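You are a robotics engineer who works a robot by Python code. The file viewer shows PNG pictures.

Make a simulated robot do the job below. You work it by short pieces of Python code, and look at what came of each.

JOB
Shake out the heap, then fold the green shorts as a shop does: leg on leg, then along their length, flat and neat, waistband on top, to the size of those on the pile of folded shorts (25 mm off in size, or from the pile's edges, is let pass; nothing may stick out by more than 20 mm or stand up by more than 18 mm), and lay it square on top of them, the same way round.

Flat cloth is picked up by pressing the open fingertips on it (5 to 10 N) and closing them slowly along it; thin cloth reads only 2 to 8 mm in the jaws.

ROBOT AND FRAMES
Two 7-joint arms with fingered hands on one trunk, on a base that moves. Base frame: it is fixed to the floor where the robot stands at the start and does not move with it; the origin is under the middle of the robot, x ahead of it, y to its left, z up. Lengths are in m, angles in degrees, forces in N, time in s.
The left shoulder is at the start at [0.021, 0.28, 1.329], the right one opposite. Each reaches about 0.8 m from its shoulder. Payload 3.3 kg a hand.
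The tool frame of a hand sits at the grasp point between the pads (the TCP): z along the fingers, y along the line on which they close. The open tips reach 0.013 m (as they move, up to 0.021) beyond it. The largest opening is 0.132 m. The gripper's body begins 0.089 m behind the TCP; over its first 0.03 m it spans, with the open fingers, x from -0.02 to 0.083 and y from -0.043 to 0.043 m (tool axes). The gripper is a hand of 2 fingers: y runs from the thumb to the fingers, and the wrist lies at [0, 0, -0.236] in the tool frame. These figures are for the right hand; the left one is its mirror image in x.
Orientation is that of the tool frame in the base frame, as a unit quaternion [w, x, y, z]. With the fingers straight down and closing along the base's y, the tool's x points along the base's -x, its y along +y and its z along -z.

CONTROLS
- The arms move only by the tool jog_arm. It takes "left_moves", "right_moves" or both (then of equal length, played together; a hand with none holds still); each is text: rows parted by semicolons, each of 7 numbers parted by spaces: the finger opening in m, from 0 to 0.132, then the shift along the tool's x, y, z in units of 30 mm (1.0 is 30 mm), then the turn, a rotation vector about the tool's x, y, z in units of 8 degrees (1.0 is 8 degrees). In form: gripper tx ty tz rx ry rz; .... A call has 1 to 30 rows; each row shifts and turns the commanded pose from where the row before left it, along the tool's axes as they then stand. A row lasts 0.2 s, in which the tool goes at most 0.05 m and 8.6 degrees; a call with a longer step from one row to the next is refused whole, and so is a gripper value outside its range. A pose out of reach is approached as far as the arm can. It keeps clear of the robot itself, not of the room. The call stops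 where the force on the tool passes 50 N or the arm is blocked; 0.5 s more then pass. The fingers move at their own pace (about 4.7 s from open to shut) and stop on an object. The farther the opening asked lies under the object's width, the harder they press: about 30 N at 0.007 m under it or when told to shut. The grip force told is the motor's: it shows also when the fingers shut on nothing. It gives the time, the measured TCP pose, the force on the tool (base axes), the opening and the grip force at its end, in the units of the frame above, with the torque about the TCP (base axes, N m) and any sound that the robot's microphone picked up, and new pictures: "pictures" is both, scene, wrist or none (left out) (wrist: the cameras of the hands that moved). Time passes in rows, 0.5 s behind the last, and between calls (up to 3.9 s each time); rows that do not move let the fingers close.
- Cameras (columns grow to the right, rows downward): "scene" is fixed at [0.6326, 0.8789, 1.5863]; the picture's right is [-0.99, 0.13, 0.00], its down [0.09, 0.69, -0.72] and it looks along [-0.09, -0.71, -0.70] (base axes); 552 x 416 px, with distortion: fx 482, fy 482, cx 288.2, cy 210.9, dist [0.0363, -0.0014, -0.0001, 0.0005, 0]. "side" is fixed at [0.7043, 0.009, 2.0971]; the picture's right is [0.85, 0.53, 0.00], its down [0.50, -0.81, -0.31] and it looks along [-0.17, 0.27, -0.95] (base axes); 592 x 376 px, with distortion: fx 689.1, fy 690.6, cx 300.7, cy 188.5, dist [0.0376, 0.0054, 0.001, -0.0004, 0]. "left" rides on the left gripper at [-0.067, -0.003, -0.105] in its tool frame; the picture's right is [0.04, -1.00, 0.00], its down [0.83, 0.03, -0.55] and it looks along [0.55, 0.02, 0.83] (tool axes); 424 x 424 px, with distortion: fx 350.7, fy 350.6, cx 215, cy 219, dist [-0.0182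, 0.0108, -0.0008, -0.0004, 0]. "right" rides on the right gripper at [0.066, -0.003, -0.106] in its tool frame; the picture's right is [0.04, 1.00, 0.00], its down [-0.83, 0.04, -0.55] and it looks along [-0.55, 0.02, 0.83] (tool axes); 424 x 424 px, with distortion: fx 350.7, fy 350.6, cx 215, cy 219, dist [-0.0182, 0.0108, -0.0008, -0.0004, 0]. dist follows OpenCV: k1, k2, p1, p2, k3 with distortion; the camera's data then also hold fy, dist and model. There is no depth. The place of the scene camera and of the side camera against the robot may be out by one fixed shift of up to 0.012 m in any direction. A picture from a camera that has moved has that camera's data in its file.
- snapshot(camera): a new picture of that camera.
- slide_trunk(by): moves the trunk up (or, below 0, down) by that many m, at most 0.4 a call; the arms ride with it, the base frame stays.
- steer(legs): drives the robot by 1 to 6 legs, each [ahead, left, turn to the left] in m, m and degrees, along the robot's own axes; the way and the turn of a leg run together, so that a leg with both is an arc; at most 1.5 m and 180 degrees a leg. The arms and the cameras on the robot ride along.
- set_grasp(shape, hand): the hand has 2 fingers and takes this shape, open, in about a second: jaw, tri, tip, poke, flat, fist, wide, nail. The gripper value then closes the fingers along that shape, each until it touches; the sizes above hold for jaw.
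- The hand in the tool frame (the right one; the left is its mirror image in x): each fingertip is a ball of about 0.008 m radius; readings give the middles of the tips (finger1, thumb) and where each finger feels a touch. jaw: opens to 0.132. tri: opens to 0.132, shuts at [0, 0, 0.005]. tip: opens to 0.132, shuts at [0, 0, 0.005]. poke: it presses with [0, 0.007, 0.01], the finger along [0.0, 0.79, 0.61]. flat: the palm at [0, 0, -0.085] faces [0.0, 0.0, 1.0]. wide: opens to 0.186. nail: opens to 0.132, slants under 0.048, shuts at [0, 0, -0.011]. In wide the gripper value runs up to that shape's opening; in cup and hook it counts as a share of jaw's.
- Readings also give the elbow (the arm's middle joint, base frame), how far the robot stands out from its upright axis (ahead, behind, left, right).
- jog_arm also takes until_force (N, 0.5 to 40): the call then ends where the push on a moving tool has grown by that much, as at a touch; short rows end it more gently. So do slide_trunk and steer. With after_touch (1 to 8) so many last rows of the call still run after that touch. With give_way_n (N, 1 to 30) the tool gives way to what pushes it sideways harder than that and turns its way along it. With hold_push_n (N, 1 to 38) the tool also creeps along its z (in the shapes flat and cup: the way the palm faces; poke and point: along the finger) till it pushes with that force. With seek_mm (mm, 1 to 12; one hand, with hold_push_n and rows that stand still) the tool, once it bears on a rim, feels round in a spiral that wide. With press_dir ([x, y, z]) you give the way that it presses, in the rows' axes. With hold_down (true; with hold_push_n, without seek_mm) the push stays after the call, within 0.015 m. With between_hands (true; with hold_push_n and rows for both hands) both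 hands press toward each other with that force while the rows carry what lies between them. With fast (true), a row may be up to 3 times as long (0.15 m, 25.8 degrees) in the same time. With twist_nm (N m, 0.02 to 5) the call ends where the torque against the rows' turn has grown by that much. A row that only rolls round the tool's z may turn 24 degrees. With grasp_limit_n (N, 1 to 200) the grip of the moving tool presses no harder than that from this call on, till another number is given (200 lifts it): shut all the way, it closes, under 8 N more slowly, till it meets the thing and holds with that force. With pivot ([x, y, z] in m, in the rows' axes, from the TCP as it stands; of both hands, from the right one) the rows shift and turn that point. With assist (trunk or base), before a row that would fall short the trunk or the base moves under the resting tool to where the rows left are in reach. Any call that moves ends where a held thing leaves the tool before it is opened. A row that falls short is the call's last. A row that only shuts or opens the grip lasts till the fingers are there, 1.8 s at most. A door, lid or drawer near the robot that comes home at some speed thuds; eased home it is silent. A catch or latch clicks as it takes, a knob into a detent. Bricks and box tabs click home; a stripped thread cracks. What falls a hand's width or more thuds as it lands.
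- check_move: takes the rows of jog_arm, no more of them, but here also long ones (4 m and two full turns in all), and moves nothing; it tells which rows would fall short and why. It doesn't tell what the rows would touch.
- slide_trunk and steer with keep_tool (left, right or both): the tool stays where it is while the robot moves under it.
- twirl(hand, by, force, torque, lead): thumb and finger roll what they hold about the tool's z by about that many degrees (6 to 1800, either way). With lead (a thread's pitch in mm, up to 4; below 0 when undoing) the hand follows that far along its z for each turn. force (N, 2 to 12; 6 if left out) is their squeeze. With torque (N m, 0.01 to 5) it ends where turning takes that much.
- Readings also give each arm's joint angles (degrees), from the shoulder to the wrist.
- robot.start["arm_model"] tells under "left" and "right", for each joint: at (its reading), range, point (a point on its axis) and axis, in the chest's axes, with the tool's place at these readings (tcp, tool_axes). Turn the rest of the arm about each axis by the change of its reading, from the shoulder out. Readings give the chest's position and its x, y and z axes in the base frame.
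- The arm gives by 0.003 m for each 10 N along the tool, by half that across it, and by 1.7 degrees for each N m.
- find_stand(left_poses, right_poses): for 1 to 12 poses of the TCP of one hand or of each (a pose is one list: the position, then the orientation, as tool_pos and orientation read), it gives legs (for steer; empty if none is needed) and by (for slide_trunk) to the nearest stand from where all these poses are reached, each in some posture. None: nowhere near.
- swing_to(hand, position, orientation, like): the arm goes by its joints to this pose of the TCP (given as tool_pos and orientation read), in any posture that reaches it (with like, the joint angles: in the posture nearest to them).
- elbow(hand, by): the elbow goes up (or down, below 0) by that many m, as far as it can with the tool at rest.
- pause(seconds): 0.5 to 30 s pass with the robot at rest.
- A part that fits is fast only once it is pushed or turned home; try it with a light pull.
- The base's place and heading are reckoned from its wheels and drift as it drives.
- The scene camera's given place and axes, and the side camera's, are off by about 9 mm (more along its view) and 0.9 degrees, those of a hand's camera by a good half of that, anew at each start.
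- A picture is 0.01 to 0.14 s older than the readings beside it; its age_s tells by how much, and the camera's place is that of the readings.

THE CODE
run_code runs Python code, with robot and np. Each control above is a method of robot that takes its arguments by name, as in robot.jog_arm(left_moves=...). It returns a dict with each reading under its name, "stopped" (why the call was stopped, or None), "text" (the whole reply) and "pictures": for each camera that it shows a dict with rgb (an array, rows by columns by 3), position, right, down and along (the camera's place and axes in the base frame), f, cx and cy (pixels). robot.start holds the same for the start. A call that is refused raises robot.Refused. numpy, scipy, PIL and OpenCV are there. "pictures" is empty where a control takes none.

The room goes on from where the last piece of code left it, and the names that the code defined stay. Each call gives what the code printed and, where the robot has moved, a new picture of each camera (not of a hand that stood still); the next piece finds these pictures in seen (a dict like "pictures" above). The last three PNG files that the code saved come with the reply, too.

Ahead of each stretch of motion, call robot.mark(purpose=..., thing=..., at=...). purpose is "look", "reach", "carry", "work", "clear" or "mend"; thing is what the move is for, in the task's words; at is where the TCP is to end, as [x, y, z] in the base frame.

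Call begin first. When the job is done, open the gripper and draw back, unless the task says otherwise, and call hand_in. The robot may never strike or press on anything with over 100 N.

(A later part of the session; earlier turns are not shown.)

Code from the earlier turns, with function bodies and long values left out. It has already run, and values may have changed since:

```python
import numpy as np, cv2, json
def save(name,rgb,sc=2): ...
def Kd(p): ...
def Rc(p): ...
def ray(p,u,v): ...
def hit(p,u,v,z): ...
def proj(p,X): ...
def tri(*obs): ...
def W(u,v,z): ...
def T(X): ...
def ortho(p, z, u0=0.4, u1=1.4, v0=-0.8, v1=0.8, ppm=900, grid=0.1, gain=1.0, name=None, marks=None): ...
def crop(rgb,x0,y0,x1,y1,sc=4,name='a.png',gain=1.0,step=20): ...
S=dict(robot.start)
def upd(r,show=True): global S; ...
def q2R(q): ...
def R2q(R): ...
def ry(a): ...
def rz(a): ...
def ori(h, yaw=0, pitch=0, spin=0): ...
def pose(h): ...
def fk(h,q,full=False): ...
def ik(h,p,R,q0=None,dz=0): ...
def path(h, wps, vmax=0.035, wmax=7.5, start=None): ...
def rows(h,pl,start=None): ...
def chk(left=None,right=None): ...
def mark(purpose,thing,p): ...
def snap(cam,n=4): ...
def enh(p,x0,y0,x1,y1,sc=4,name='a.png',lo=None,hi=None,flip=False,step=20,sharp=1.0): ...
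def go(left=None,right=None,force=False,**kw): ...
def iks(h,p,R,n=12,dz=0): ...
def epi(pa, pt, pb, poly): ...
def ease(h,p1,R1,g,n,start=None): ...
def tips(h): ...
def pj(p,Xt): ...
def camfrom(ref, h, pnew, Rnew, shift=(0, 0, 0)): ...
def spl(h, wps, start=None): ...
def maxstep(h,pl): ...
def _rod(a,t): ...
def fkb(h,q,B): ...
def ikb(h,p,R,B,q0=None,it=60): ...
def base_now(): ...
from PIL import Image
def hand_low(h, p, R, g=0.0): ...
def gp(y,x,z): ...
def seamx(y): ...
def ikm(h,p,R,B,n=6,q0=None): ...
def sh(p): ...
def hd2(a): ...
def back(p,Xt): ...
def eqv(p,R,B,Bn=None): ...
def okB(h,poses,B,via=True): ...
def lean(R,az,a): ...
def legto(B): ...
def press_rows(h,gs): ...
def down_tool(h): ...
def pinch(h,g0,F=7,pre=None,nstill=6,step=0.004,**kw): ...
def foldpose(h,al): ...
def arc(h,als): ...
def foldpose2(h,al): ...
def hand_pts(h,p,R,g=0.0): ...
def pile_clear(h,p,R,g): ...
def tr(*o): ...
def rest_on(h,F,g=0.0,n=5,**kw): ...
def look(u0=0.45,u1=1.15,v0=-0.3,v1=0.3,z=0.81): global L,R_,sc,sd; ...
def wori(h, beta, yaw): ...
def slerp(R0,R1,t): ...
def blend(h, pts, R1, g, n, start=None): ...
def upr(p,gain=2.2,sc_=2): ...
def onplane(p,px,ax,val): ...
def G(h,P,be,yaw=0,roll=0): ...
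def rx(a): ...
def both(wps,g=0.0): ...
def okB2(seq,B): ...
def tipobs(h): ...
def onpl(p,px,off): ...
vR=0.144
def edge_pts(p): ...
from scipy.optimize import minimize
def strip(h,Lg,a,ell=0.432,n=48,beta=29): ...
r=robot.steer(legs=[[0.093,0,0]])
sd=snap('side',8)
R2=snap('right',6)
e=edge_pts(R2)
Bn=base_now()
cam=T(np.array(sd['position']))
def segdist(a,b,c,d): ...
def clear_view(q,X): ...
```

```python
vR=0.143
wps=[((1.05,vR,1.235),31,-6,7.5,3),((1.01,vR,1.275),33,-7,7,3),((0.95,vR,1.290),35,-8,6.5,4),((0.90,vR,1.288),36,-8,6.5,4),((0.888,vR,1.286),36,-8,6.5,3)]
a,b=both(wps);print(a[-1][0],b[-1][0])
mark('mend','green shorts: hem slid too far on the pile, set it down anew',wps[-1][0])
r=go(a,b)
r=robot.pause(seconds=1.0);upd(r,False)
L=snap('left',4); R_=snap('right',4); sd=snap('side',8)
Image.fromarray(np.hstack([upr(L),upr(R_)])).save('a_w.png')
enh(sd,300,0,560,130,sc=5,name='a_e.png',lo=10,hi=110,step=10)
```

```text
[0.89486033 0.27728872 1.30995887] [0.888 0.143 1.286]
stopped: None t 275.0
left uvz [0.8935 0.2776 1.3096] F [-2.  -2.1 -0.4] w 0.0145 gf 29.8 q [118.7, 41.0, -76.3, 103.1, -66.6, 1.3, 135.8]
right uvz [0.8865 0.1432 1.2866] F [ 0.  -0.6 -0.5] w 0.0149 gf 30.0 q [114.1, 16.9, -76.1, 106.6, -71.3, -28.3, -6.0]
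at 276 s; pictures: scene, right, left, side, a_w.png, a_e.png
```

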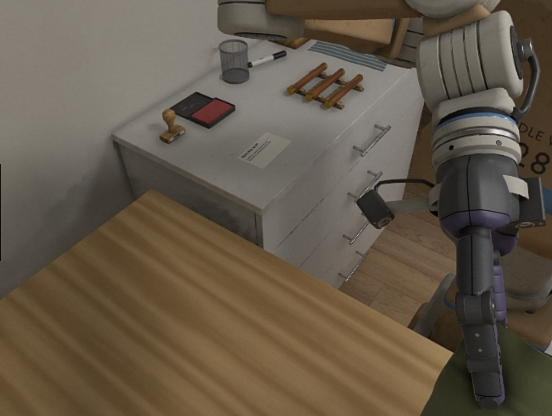

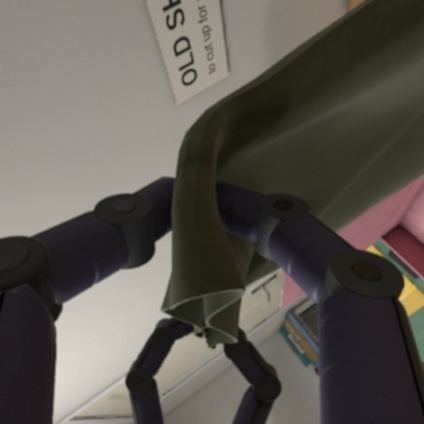

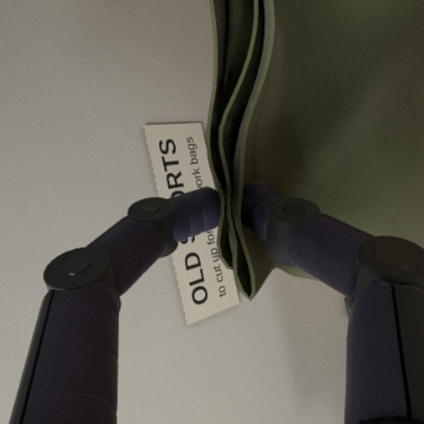

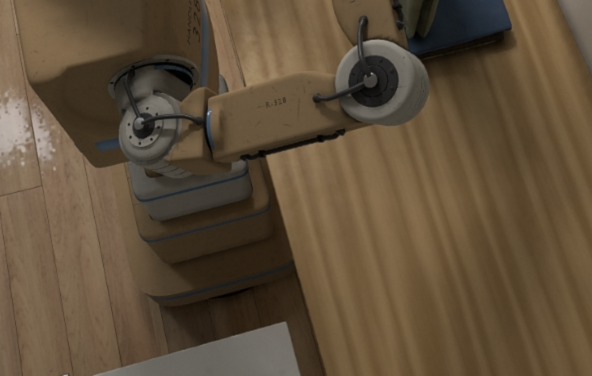

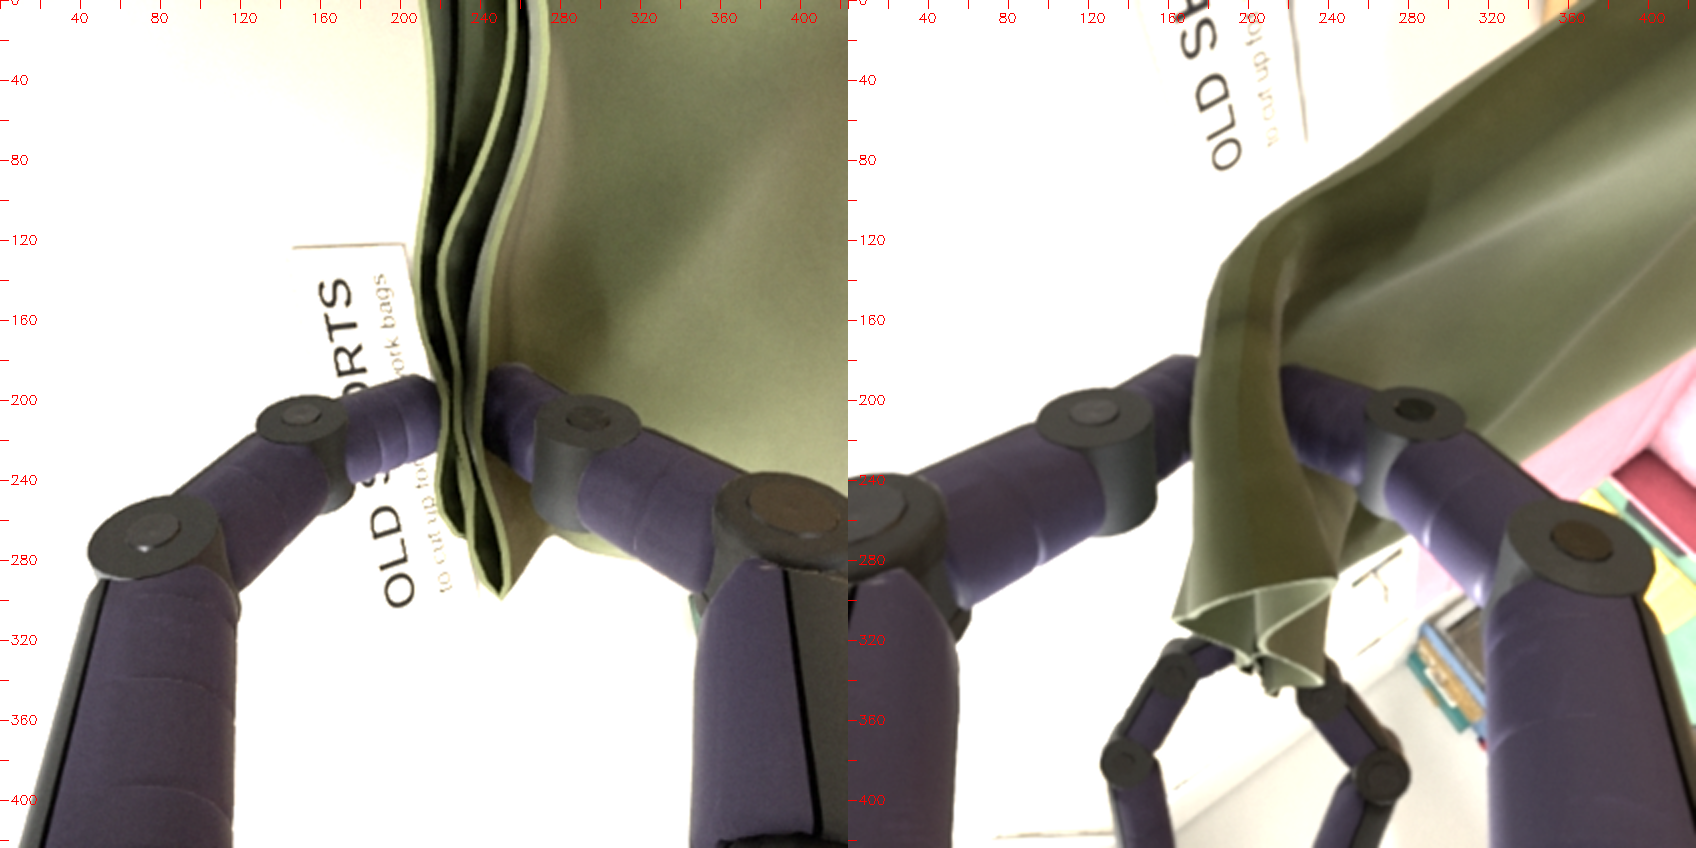

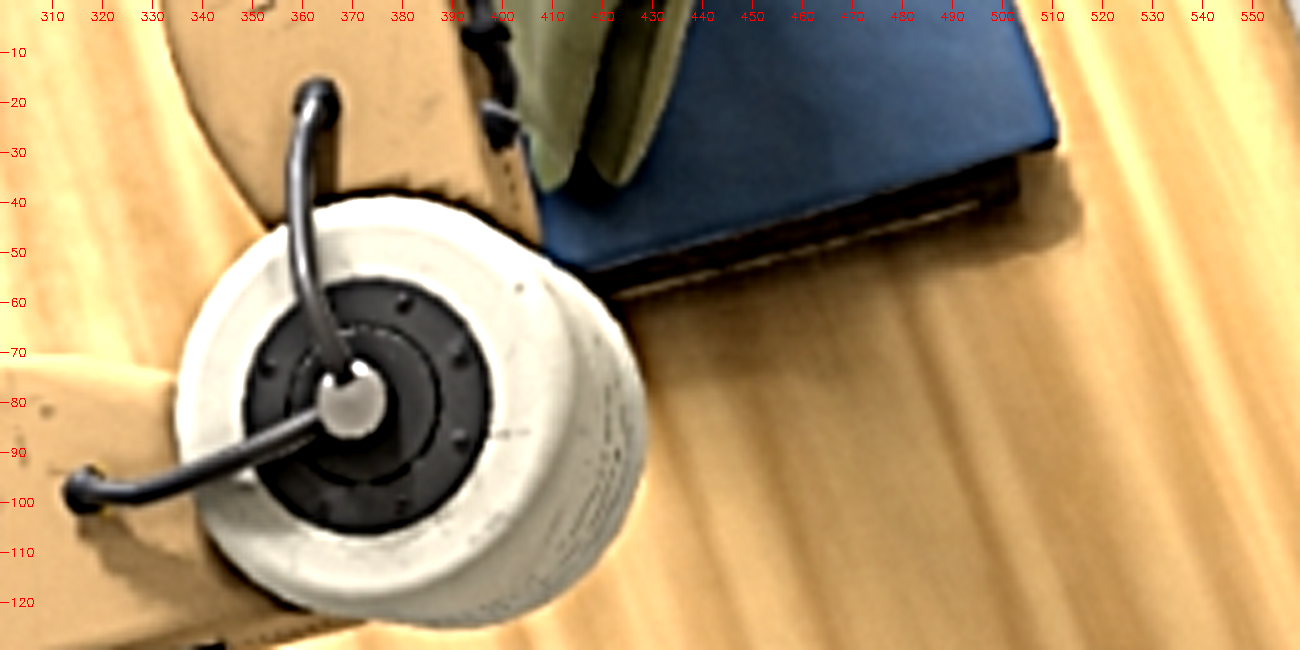

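```python
print([T(hit(sd,*px,0.853)).round(3) for px in ((409,38),(423,36))])
wps=[((0.895,vR,1.276),36,-8,6.3,2),((0.922,vR,1.265),35,-8,6,3),((0.958,vR,1.249),33,-7.5,6,3),((0.975,vR,1.236),32,-7,6,2)]
a,b=both(wps)
mark('carry','green shorts: lay the legs on the pile',[1.09,vR,1.11])
r=go(a,b)
R2=snap('right',4); sd=snap('side',8)
enh(sd,300,0,560,130,sc=5,name='a_e.png',lo=10,hi=110,step=10)
e=edge_pts(R2);print([onplane(R2,px,1,0.113)[[0,2]].round(3).tolist() for px in e])
```

```text
[array([0.893, 0.14 , 0.853]), array([0.922, 0.136, 0.853])]
stopped: None t 278.7
left uvz [0.9789 0.2779 1.2579] F [-2.3 -2.  -0.1] w 0.0145 gf 30.6 q [108.3, 37.6, -81.9, 89.6, -52.2, -3.8, 119.4]
right uvz [0.9746 0.1424 1.2361] F [-0.2 -0.2 -0.9] w 0.0149 gf 29.6 q [102.8, 17.6, -82.8, 91.7, -48.8, -32.4, -33.9]
[[0.99, 1.218], [0.99, 1.206], [0.991, 1.193], [0.991, 1.18], [0.992, 1.166], [0.992, 1.151], [0.991, 1.138], [0.991, 1.138]]
at 280 s; pictures: scene, right, left, side, a_e.png
```

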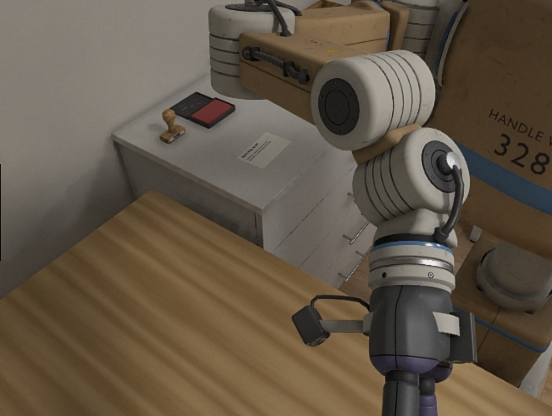

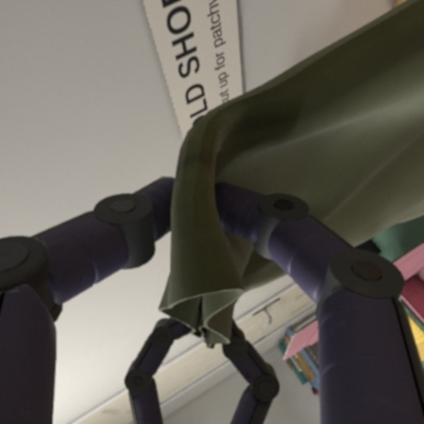

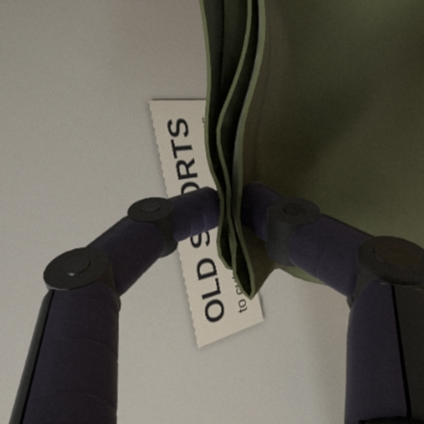

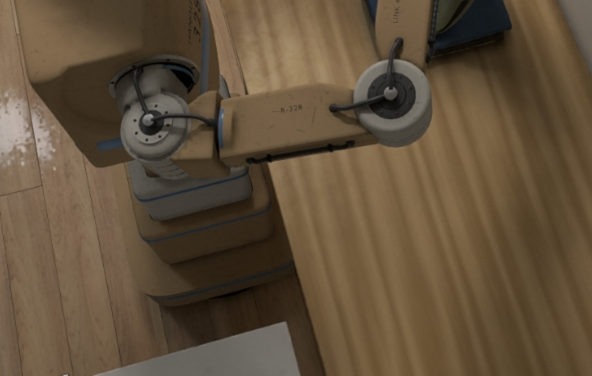

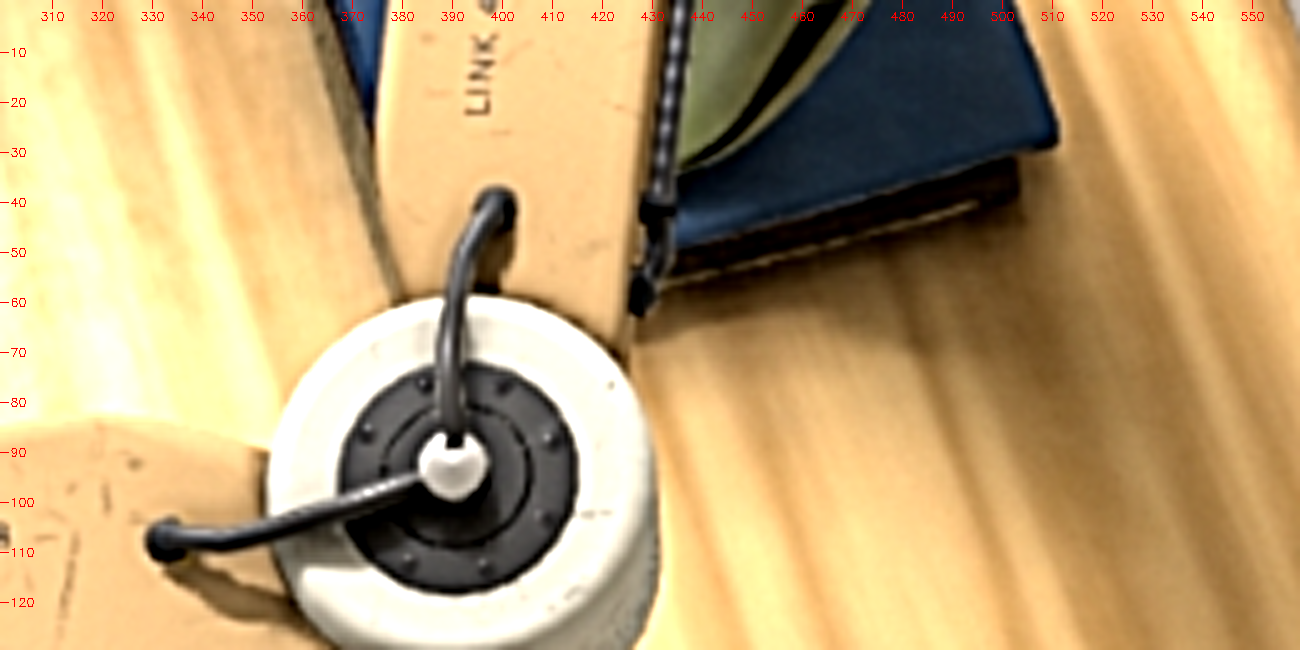

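```python
wps=[((1.028,vR,1.198),30,-6,5.8,4),((1.075,vR,1.152),29,-5.5,5.5,4),((1.093,0.142,1.112),29,-5,5,3),((1.08,0.142,1.082),31,-5,4.5,3),((1.035,0.141,1.048),35,-4.5,3.5,3),((0.98,0.140,0.998),37,-3.5,2.5,4),((0.925,0.139,0.94),33,-2,1.5,4),((0.90,0.139,0.905),28,-1,0.8,4)]
a,b=both(wps);print(len(a),a[-1][0],b[-1][0])
Bn=base_now()
for h,pp in (('left',a),('right',b)):
    q=np.array(S[h+'_joint angles'])
    for x in pp[3::4]+[pp[-1]]:
        q,e1,e2=ikb(h,x[0],x[1],Bn,q);pts=fkb(h,q,Bn)[2];print(h,q,e1,pts[3].round(2),pts[5].round(2))
print(chk(a,b)['text'][:100])
```

```text
29 [0.88938701 0.27488416 0.91379834] [0.9   0.139 0.905]
left [101.  32. -85.  75. -42.  -2. 109.] 0.0 [0.66 0.55 1.32] [0.86 0.4  1.34]
left [ 95.  25. -88.  60. -34.   3. 101.] 0.0 [0.68 0.52 1.3 ] [0.9  0.4  1.28]
left [ 89.  22. -90.  51. -28.   5.  97.] 0.0 [0.68 0.5  1.27] [0.92 0.4  1.23]
left [ 85.  29. -88.  67. -28.  -3. 101.] 0.1 [0.67 0.54 1.25] [0.89 0.4  1.2 ]
left [ 78.  36. -88.  84. -26. -13. 105.] 0.0 [0.65 0.57 1.22] [0.84 0.39 1.16]
left [ 66.  43. -92.  98.  -9. -24.  97.] 0.0 [0.61 0.6  1.18] [0.76 0.4  1.08]
left [ 55.  43. -97. 100.  12. -27.  82.] 0.0 [0.59 0.6  1.14] [0.72 0.39 1.02]
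left [ 53.  43. -98. 100.  16. -26.  79.] 0.0 [0.58 0.6  1.13] [0.71 0.39 1.01]
right [ 96.  14. -88.  76. -33. -27. -50.] 0.0 [ 0.69 -0.18  1.3 ] [0.84 0.03 1.29]
right [ 91.   9. -93.  59. -22. -18. -60.] 0.0 [ 0.7  -0.16  1.27] [0.89 0.03 1.24]
right [ 86.   4. -96.  47. -15. -11. -64.] 0.0 [ 0.7  -0.13  1.25] [0.91 0.03 1.19]
right [ 83.  10. -96.  61. -17. -19. -61.] 0.1 [ 0.69 -0.16  1.23] [0.87 0.03 1.16]
right [ 79.  16. -98.  77. -16. -27. -60.] 0.0 [ 0.69 -0.19  1.21] [0.82 0.02 1.13]
right [  72.   19. -106.   87.   -0.  -37.  -69.] 0.0 [ 0.67 -0.21  1.17] [0.77 0.02 1.07]
right [  66.   18. -116.   87.   20.  -40.  -82.] 0.0 [ 0.66 -0.2   1.14] [0.73 0.02 1.01]
right [  65.   17. -118.   86.   24.  -40.  -84.] 0.0 [ 0.66 -0.2   1.14] [0.72 0.02 1.  ]
every row is in reach
left fingertips at the last pose, as now bent (base frame): [[0.404, 0.843, 0.918], [0.399, 0.837, 0.901]]
right fingertips at the last pose, as now bent (base frame): [[0.508, 0.755, 0.898], [0.514, 0.762, 0.914]]
every row is in reach
left fingertips at the last pose, as now bent (base frame): [[0.404, 0.843, 0.
at 280 s; pictures: scene, side
```

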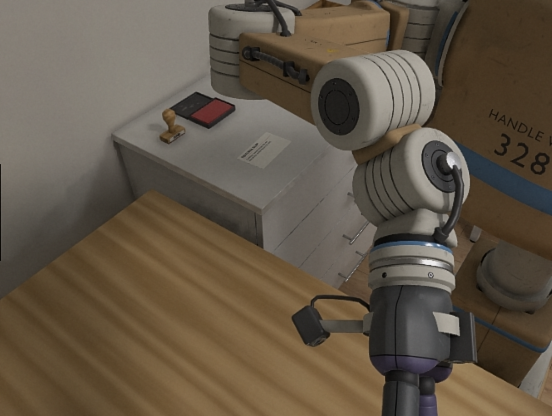

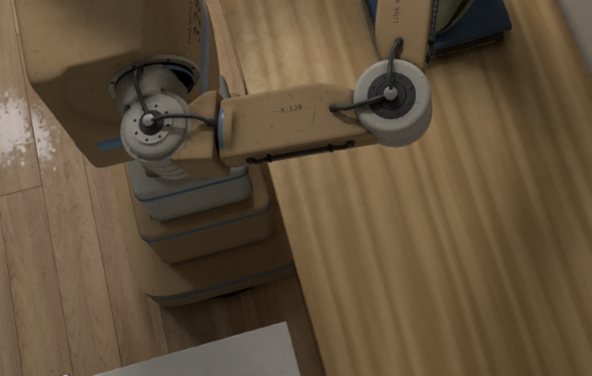

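```python
mark('work','green shorts: fold along their length on the pile, waistband on top',[0.883,0.139,0.878])
r=go(a,b)
L=snap('left',4); R_=snap('right',4); sd=snap('side',8)
Image.fromarray(np.hstack([upr(L),upr(R_)])).save('a_w.png')
enh(sd,300,0,560,130,sc=5,name='a_e.png',lo=10,hi=110,step=10)
```

```text
stopped: None t 287.1
left uvz [0.8896 0.275  0.9139] F [-2.2 -2.5  1.1] w 0.0145 gf 30.0 q [54.0, 43.6, -99.1, 101.6, 17.6, -27.2, 78.5]
right uvz [0.9017 0.1387 0.9047] F [ 0.  -0.6 -0.6] w 0.0143 gf 29.5 q [65.6, 17.0, -119.1, 87.0, 25.6, -39.9, -84.3]
at 287 s; pictures: scene, right, left, side, a_w.png, a_e.png
```

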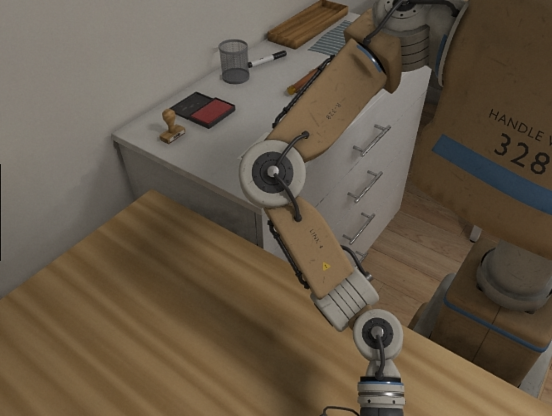

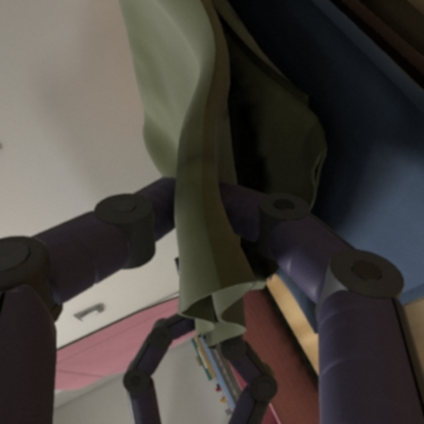

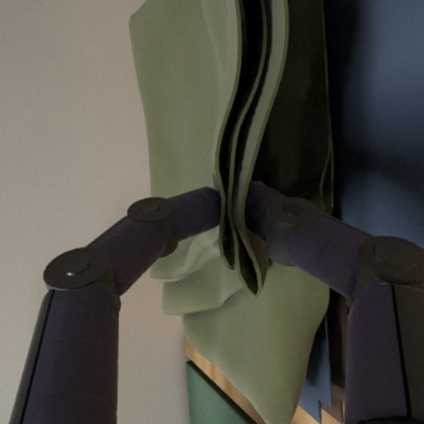

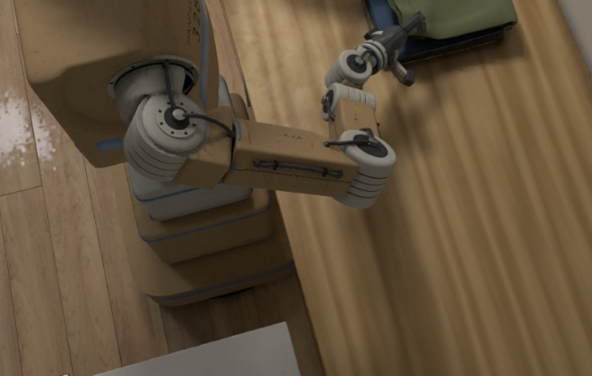

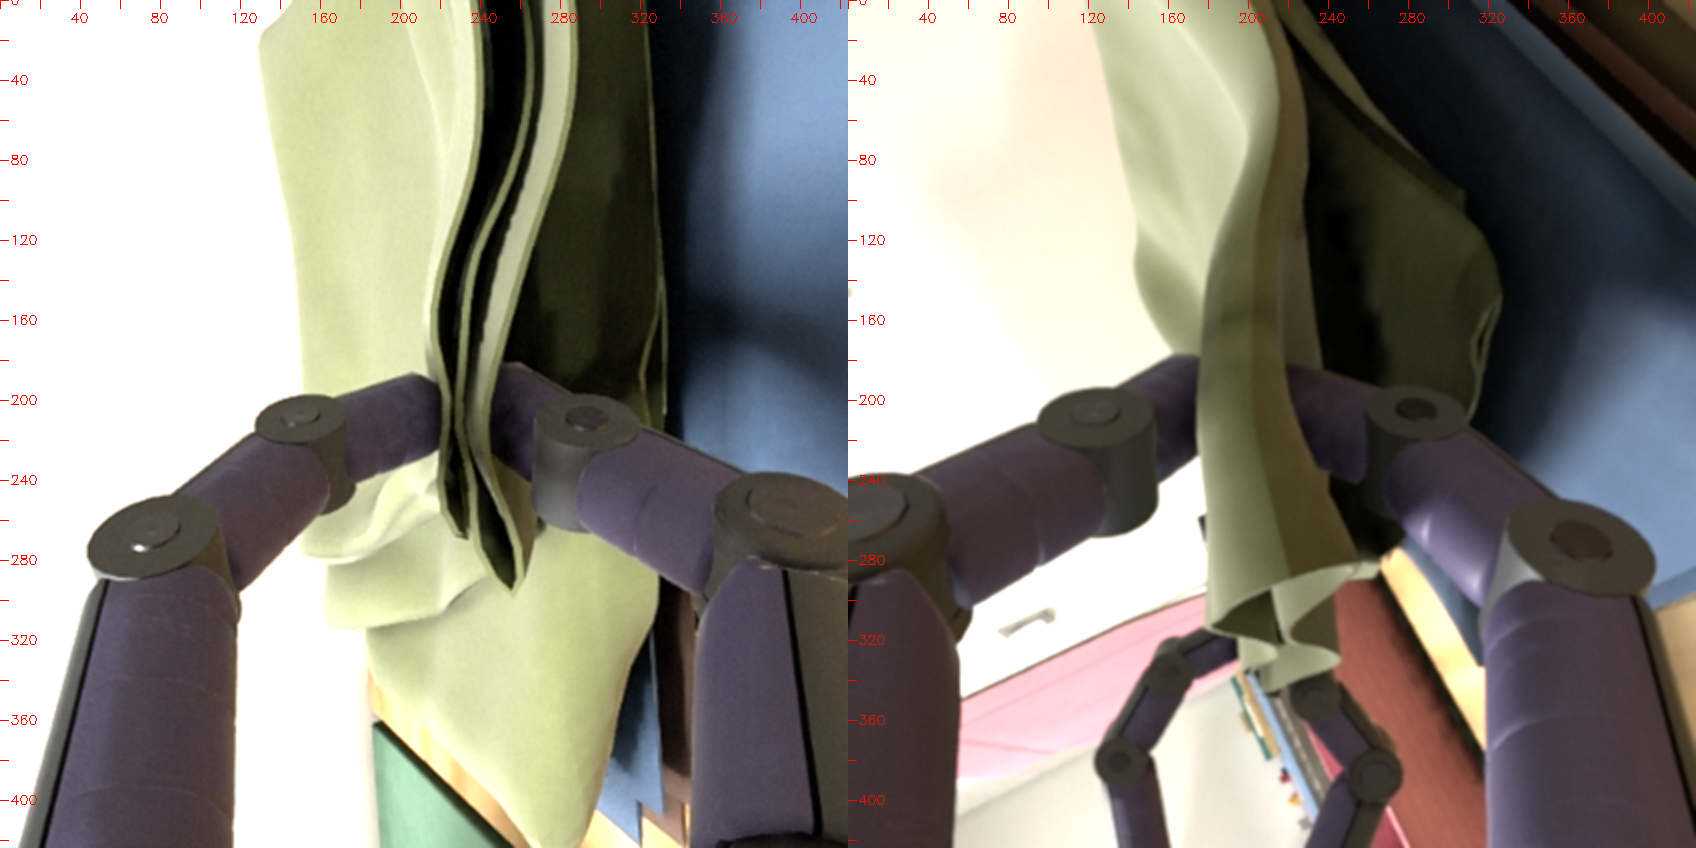

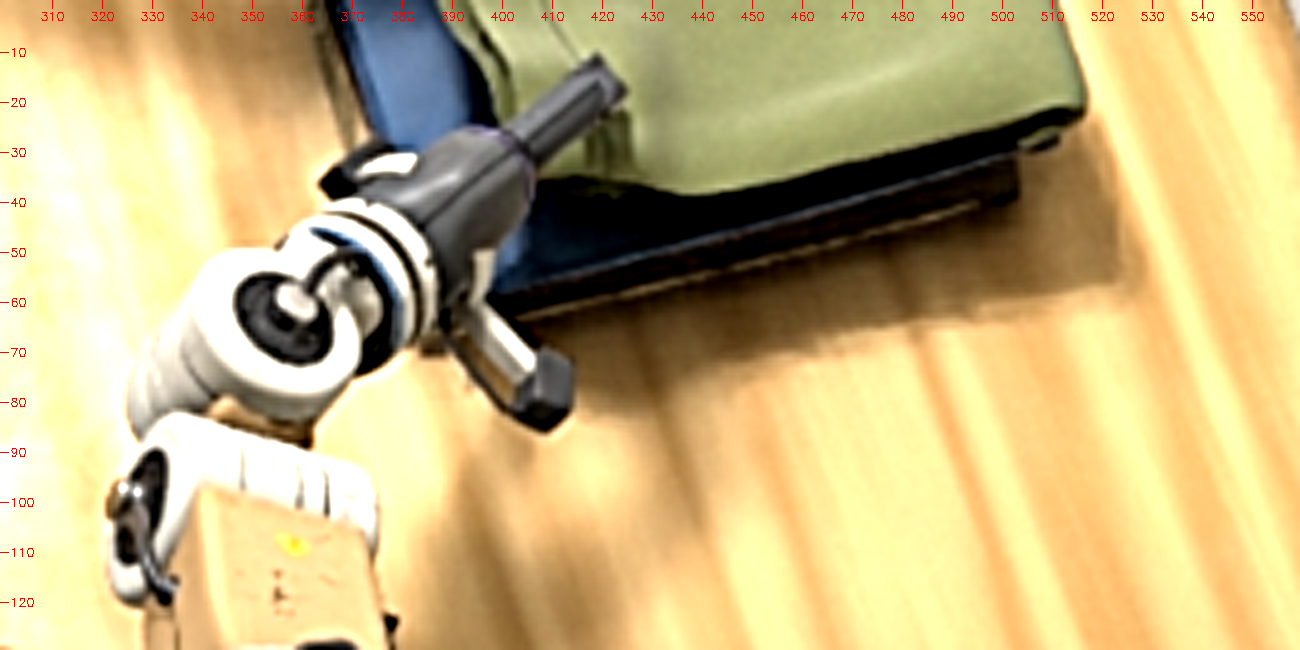

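```python
print('side: fold corner',[T(hit(sd,516,21,z)).round(3) for z in (0.86,0.875,0.89)],'fold edge',T(hit(sd,509,0,0.875)).round(3))
print('side: right edge',[T(hit(sd,*px,z)).round(3) for px,z in (((480,28),0.872),((440,38),0.872))])
print('L hem',[T(hit(L,*px,0.847)).round(3) for px in ((325,20),(331,150),(332,210),(329,300))])
print('L hem outer',[T(hit(L,*px,0.845)).round(3) for px in ((320,325),(305,380),(293,420))],[T(hit(L,*px,0.855)).round(3) for px in ((320,325),(305,380),(293,420))])
print('L outer edge',[T(hit(L,*px,0.85)).round(3) for px in ((268,422),(230,385),(190,340),(183,315))])
print('L blue hem corners',T(hit(L,320,420,0.836)).round(3),T(hit(L,331,410,0.836)).round(3),T(hit(L,326,330,0.836)).round(3))
print('R hem',[T(hit(R_,*px,0.847)).round(3) for px in ((308,96),(322,125),(326,150),(312,205))])
print('R blue edge',[T(hit(R_,*px,0.843)).round(3) for px in ((320,20),(420,100))])
print('tri fold corner',tr((L,131,20),(sd,516,21)))
enh(L,110,220,424,424,sc=4,name='a_e.png',lo=5,hi=120,step=10)
enh(R_,180,0,424,330,sc=3,name='a_e2.png',lo=5,hi=70,step=20)
```

```text
side: fold corner [array([1.113, 0.115, 0.86 ]), array([1.105, 0.107, 0.875]), array([1.098, 0.099, 0.89 ])] fold edge [1.109 0.157 0.875]
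side: right edge [array([1.032, 0.113, 0.872]), array([0.947, 0.113, 0.872])]
L hem [array([0.9  , 0.193, 0.847]), array([0.899, 0.251, 0.847]), array([0.9  , 0.279, 0.847]), array([0.905, 0.323, 0.847])]
L hem outer [array([0.914, 0.339, 0.845]), array([0.928, 0.375, 0.845]), array([0.94 , 0.405, 0.845])] [array([0.903, 0.333, 0.855]), array([0.916, 0.366, 0.855]), array([0.927, 0.394, 0.855])]
L outer edge [array([0.96 , 0.416, 0.85 ]), array([1.01 , 0.414, 0.85 ]), array([1.088, 0.405, 0.85 ]), array([1.103, 0.385, 0.85 ])]
L blue hem corners [0.927 0.401 0.836] [0.918 0.39  0.836] [0.919 0.345 0.836]
R hem [array([0.931, 0.135, 0.847]), array([0.919, 0.14 , 0.847]), array([0.912, 0.148, 0.847]), array([0.905, 0.185, 0.847])]
R blue edge [array([0.942, 0.109, 0.843]), array([0.892, 0.103, 0.843])]
tri fold corner (array([1.1021, 0.1038, 0.8811]), array([0.0002, 0.0002]))
at 287 s; pictures: a_e.png, a_e2.png
```

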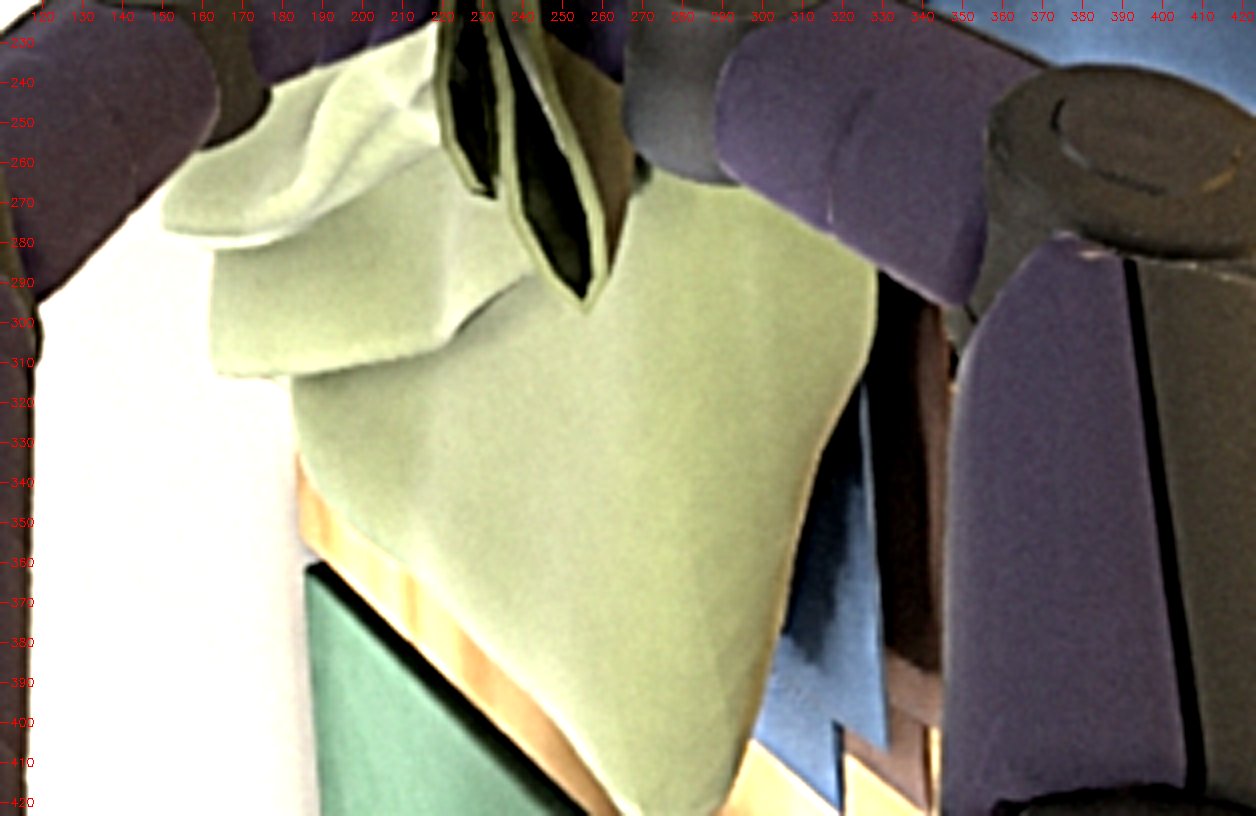

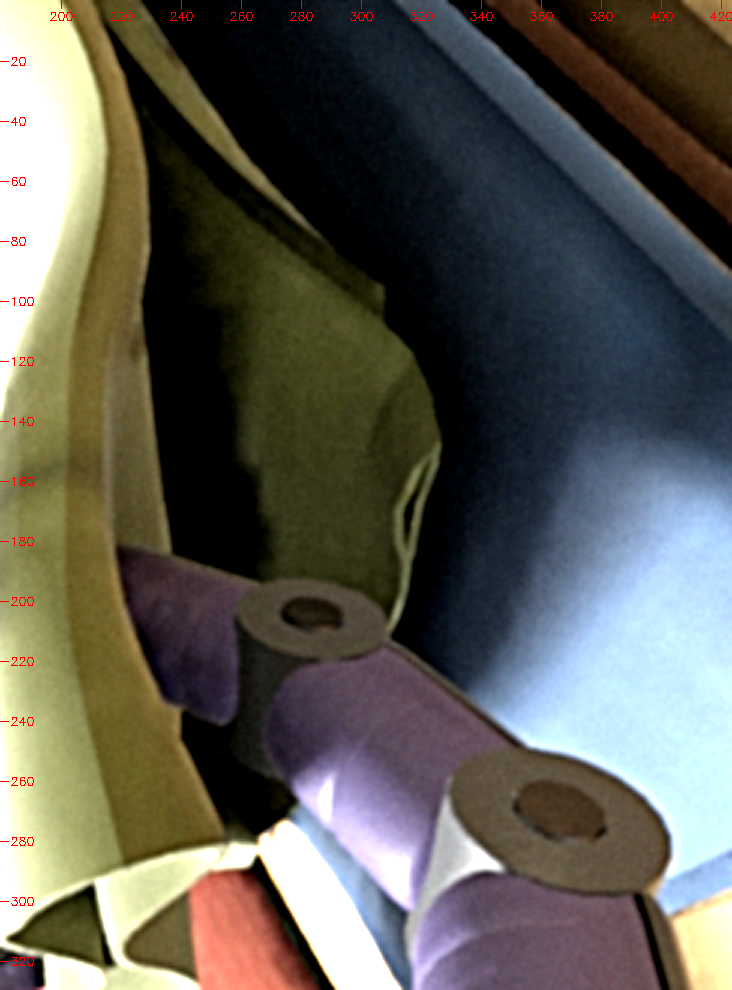

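```python
def pile_clear2(h,p,R,g,top=0.846):
    z=[X[2]-r for X,r in hand_pts(h,p,R,g) if X[0]+r>0.845 and X[0]-r<1.12 and X[1]+r>0.10]
    return round(float(min(z)-top),3) if z else 9
Pe=np.array([0.886,0.136,0.880])
a,b=both([((0.892,0.137,0.891),25,-0.3,0.3,2),(Pe,22,0,-1.5,3)])
for h,pp in (('left',a),('right',b)):
    p,R,_=pp[-1];s_=1 if h=='left' else -1
    pp+=path(h,[(p+[0,0,0.001],R,0.012,1),(p+[0,0,0.003],R,0.024,3)],start=pp[-1])
    pp+=spl(h,[(p+[-0.025,0.008*s_,0.002],R,0.026,3),(p+[-0.06,0.02*s_,0.006],R,0.03,3),(p+[-0.085,0.03*s_,0.04],R,0.03,3)],start=pp[-1])
    print(h,p.round(3),[pile_clear2(h,*x) for x in pp],min(hand_low(h,*x) for x in pp))
mark('clear','green shorts: set the waistband down and let go',b[-1][0])
r=go(a,b)
L=snap('left',4); R_=snap('right',4); sd=snap('side',8)
Image.fromarray(np.hstack([upr(L,1.9),upr(R_,1.9)])).save('a_w.png')
enh(sd,300,0,560,130,sc=5,name='a_e.png',lo=10,hi=110,step=10)
```

```text
left [0.872 0.272 0.882] [0.035, 0.027, 0.02, 0.014, 0.009, 0.006, 0.002, 0.003, 0.003, 0.002, 0.009, 0.008, 0.05, 9, 9, 9, 9, 9] 0.8438376799977301
right [0.886 0.136 0.88 ] [0.022, 0.015, 0.009, 0.011, 0.008, 0.004, 0.0, 0.001, 0.002, 0.001, 0.001, 0.006, 0.003, 0.049, 0.053, 9, 9, 9] 0.842823738634279
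stopped: None t 291.8
left uvz [0.7879 0.302  0.922 ] F [-2.4 -2.2  1.5] w 0.0291 gf 0.0 q [38.9, 52.2, -105.5, 118.1, 46.6, -24.3, 53.6]
right uvz [0.8015 0.1051 0.9198] F [-0.4 -0.3  0.2] w 0.0309 gf 0.1 q [53.9, 24.6, -123.9, 108.3, 60.3, -44.5, -126.1]
at 292 s; pictures: scene, right, left, side, a_w.png, a_e.png
```

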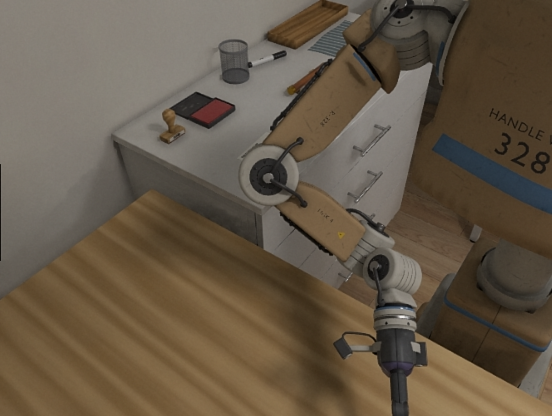

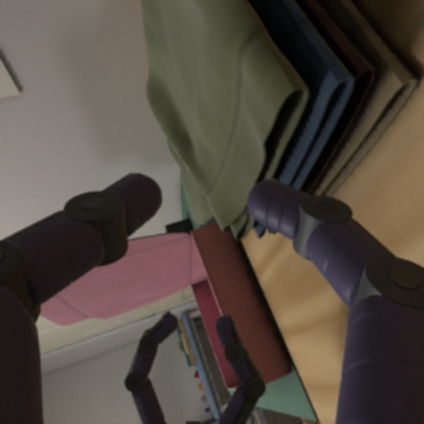

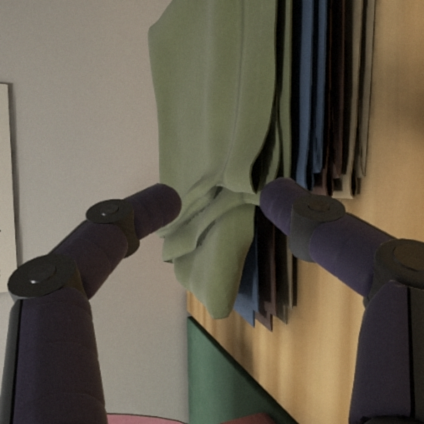

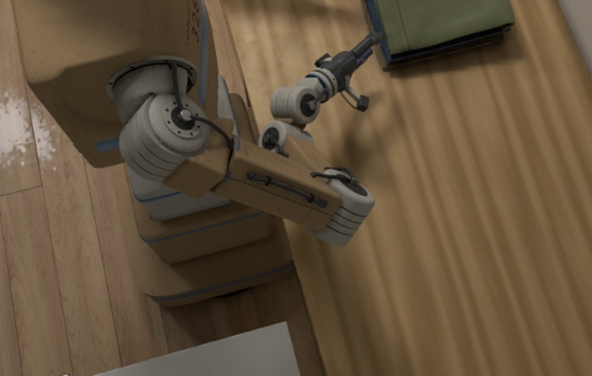

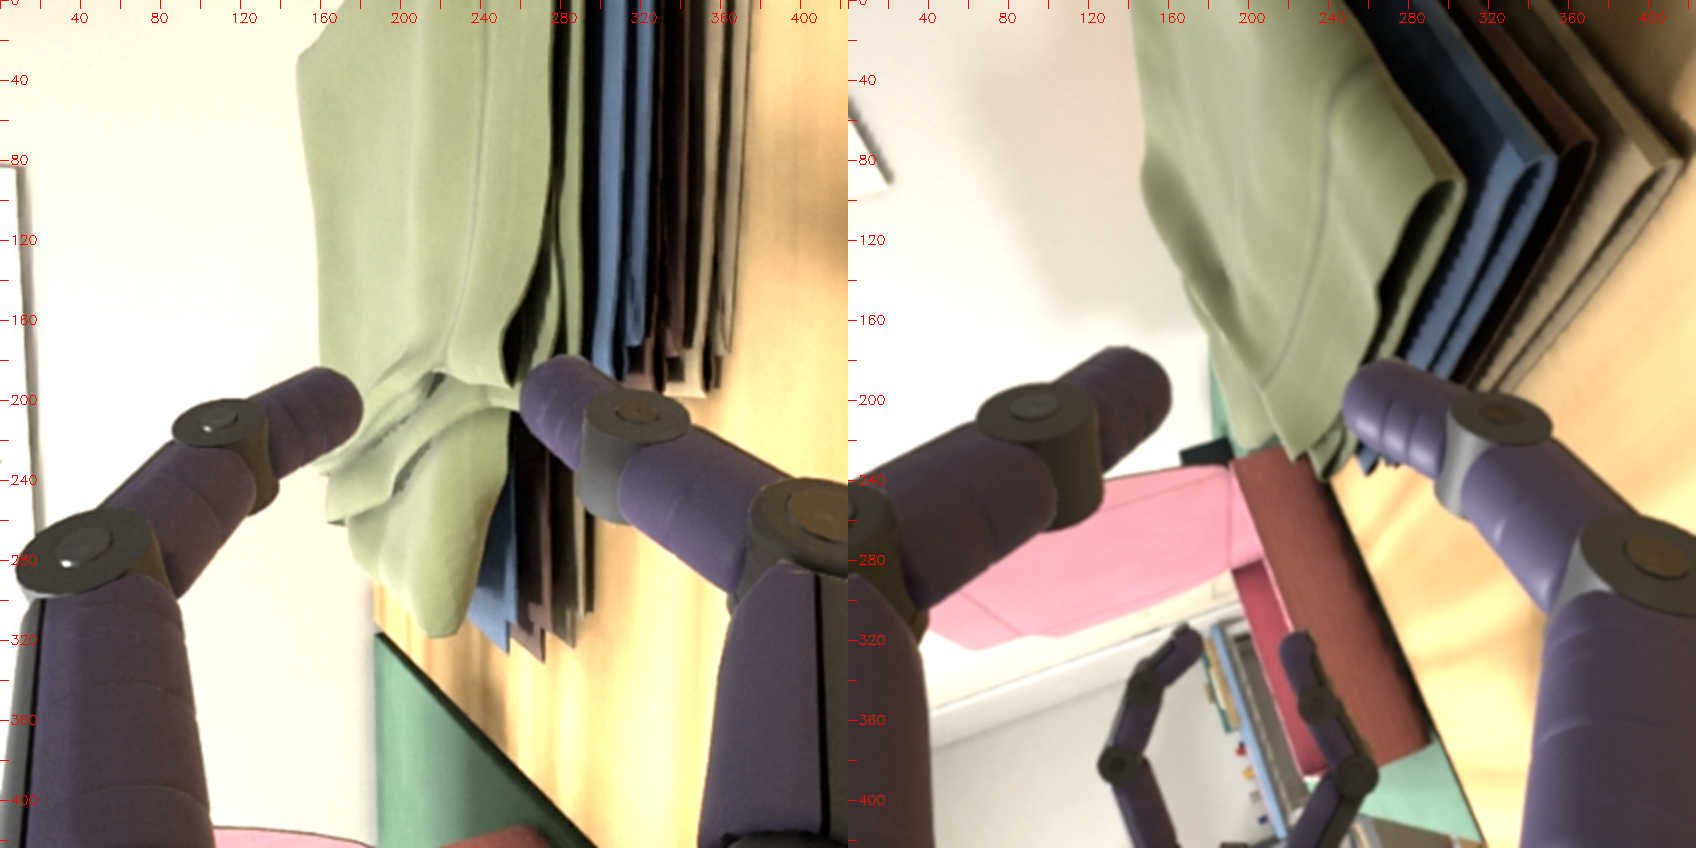

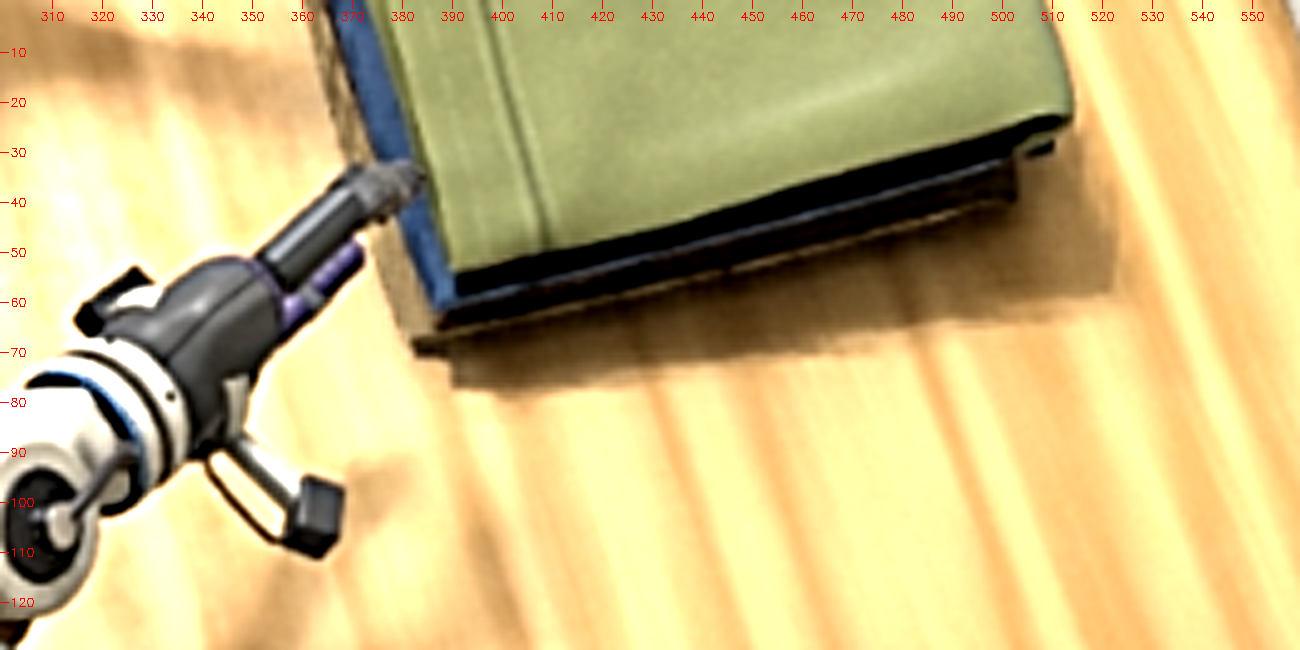

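```python
L=snap('left',8); R_=snap('right',8)
L_low,R_low,sd_low=L,R_,sd
print('cams',T(np.array(L['position'])).round(3),T(np.array(R_['position'])).round(3))
print('fold silhouette (u=1.09)',[onplane(L,px,0,1.09).round(3).tolist() for px in ((148,32),(152,70),(157,120),(160,170),(163,240),(163,260),(174,265))])
print('fold corner',tr((L,148,32),(sd,513,21)))
print('waist corner R top',tr((R_,300,88),(sd,390,54)),' blue corner',tr((R_,343,78),(sd,388,62)))
print('waist corner L top',tr((L,254,190),(R_,224,230)))
print('band seam L',tr((L,222,182),(R_,208,197)))
print('hem corner',tr((L,225,317),(R_,200,222)))
enh(L,130,130,330,340,sc=5,name='a_e.png',lo=10,hi=130,step=10)
enh(R_,130,0,330,250,sc=4,name='a_e2.png',lo=10,hi=130,step=10)
```

```text
cams [0.672 0.296 0.967] [ 0.751 -0.005  0.948]
fold silhouette (u=1.09) [[1.09, 0.106, 0.887], [1.09, 0.148, 0.883], [1.09, 0.206, 0.878], [1.09, 0.265, 0.876], [1.09, 0.349, 0.873], [1.09, 0.374, 0.874], [1.09, 0.381, 0.86]]
fold corner (array([1.0944, 0.1034, 0.8858]), array([0.0002, 0.0002]))
waist corner R top (array([0.8434, 0.1062, 0.8644]), array([0.0036, 0.0036]))  blue corner (array([0.8376, 0.0982, 0.8494]), array([0.0027, 0.0027]))
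waist corner L top (array([0.8661, 0.2928, 0.8695]), array([0.0034, 0.0034]))
band seam L (array([0.9018, 0.2864, 0.8743]), array([0.0018, 0.0018]))
hem corner (array([0.9246, 0.392 , 0.8671]), array([0.0054, 0.0054]))
at 292 s; pictures: a_e.png, a_e2.png
```

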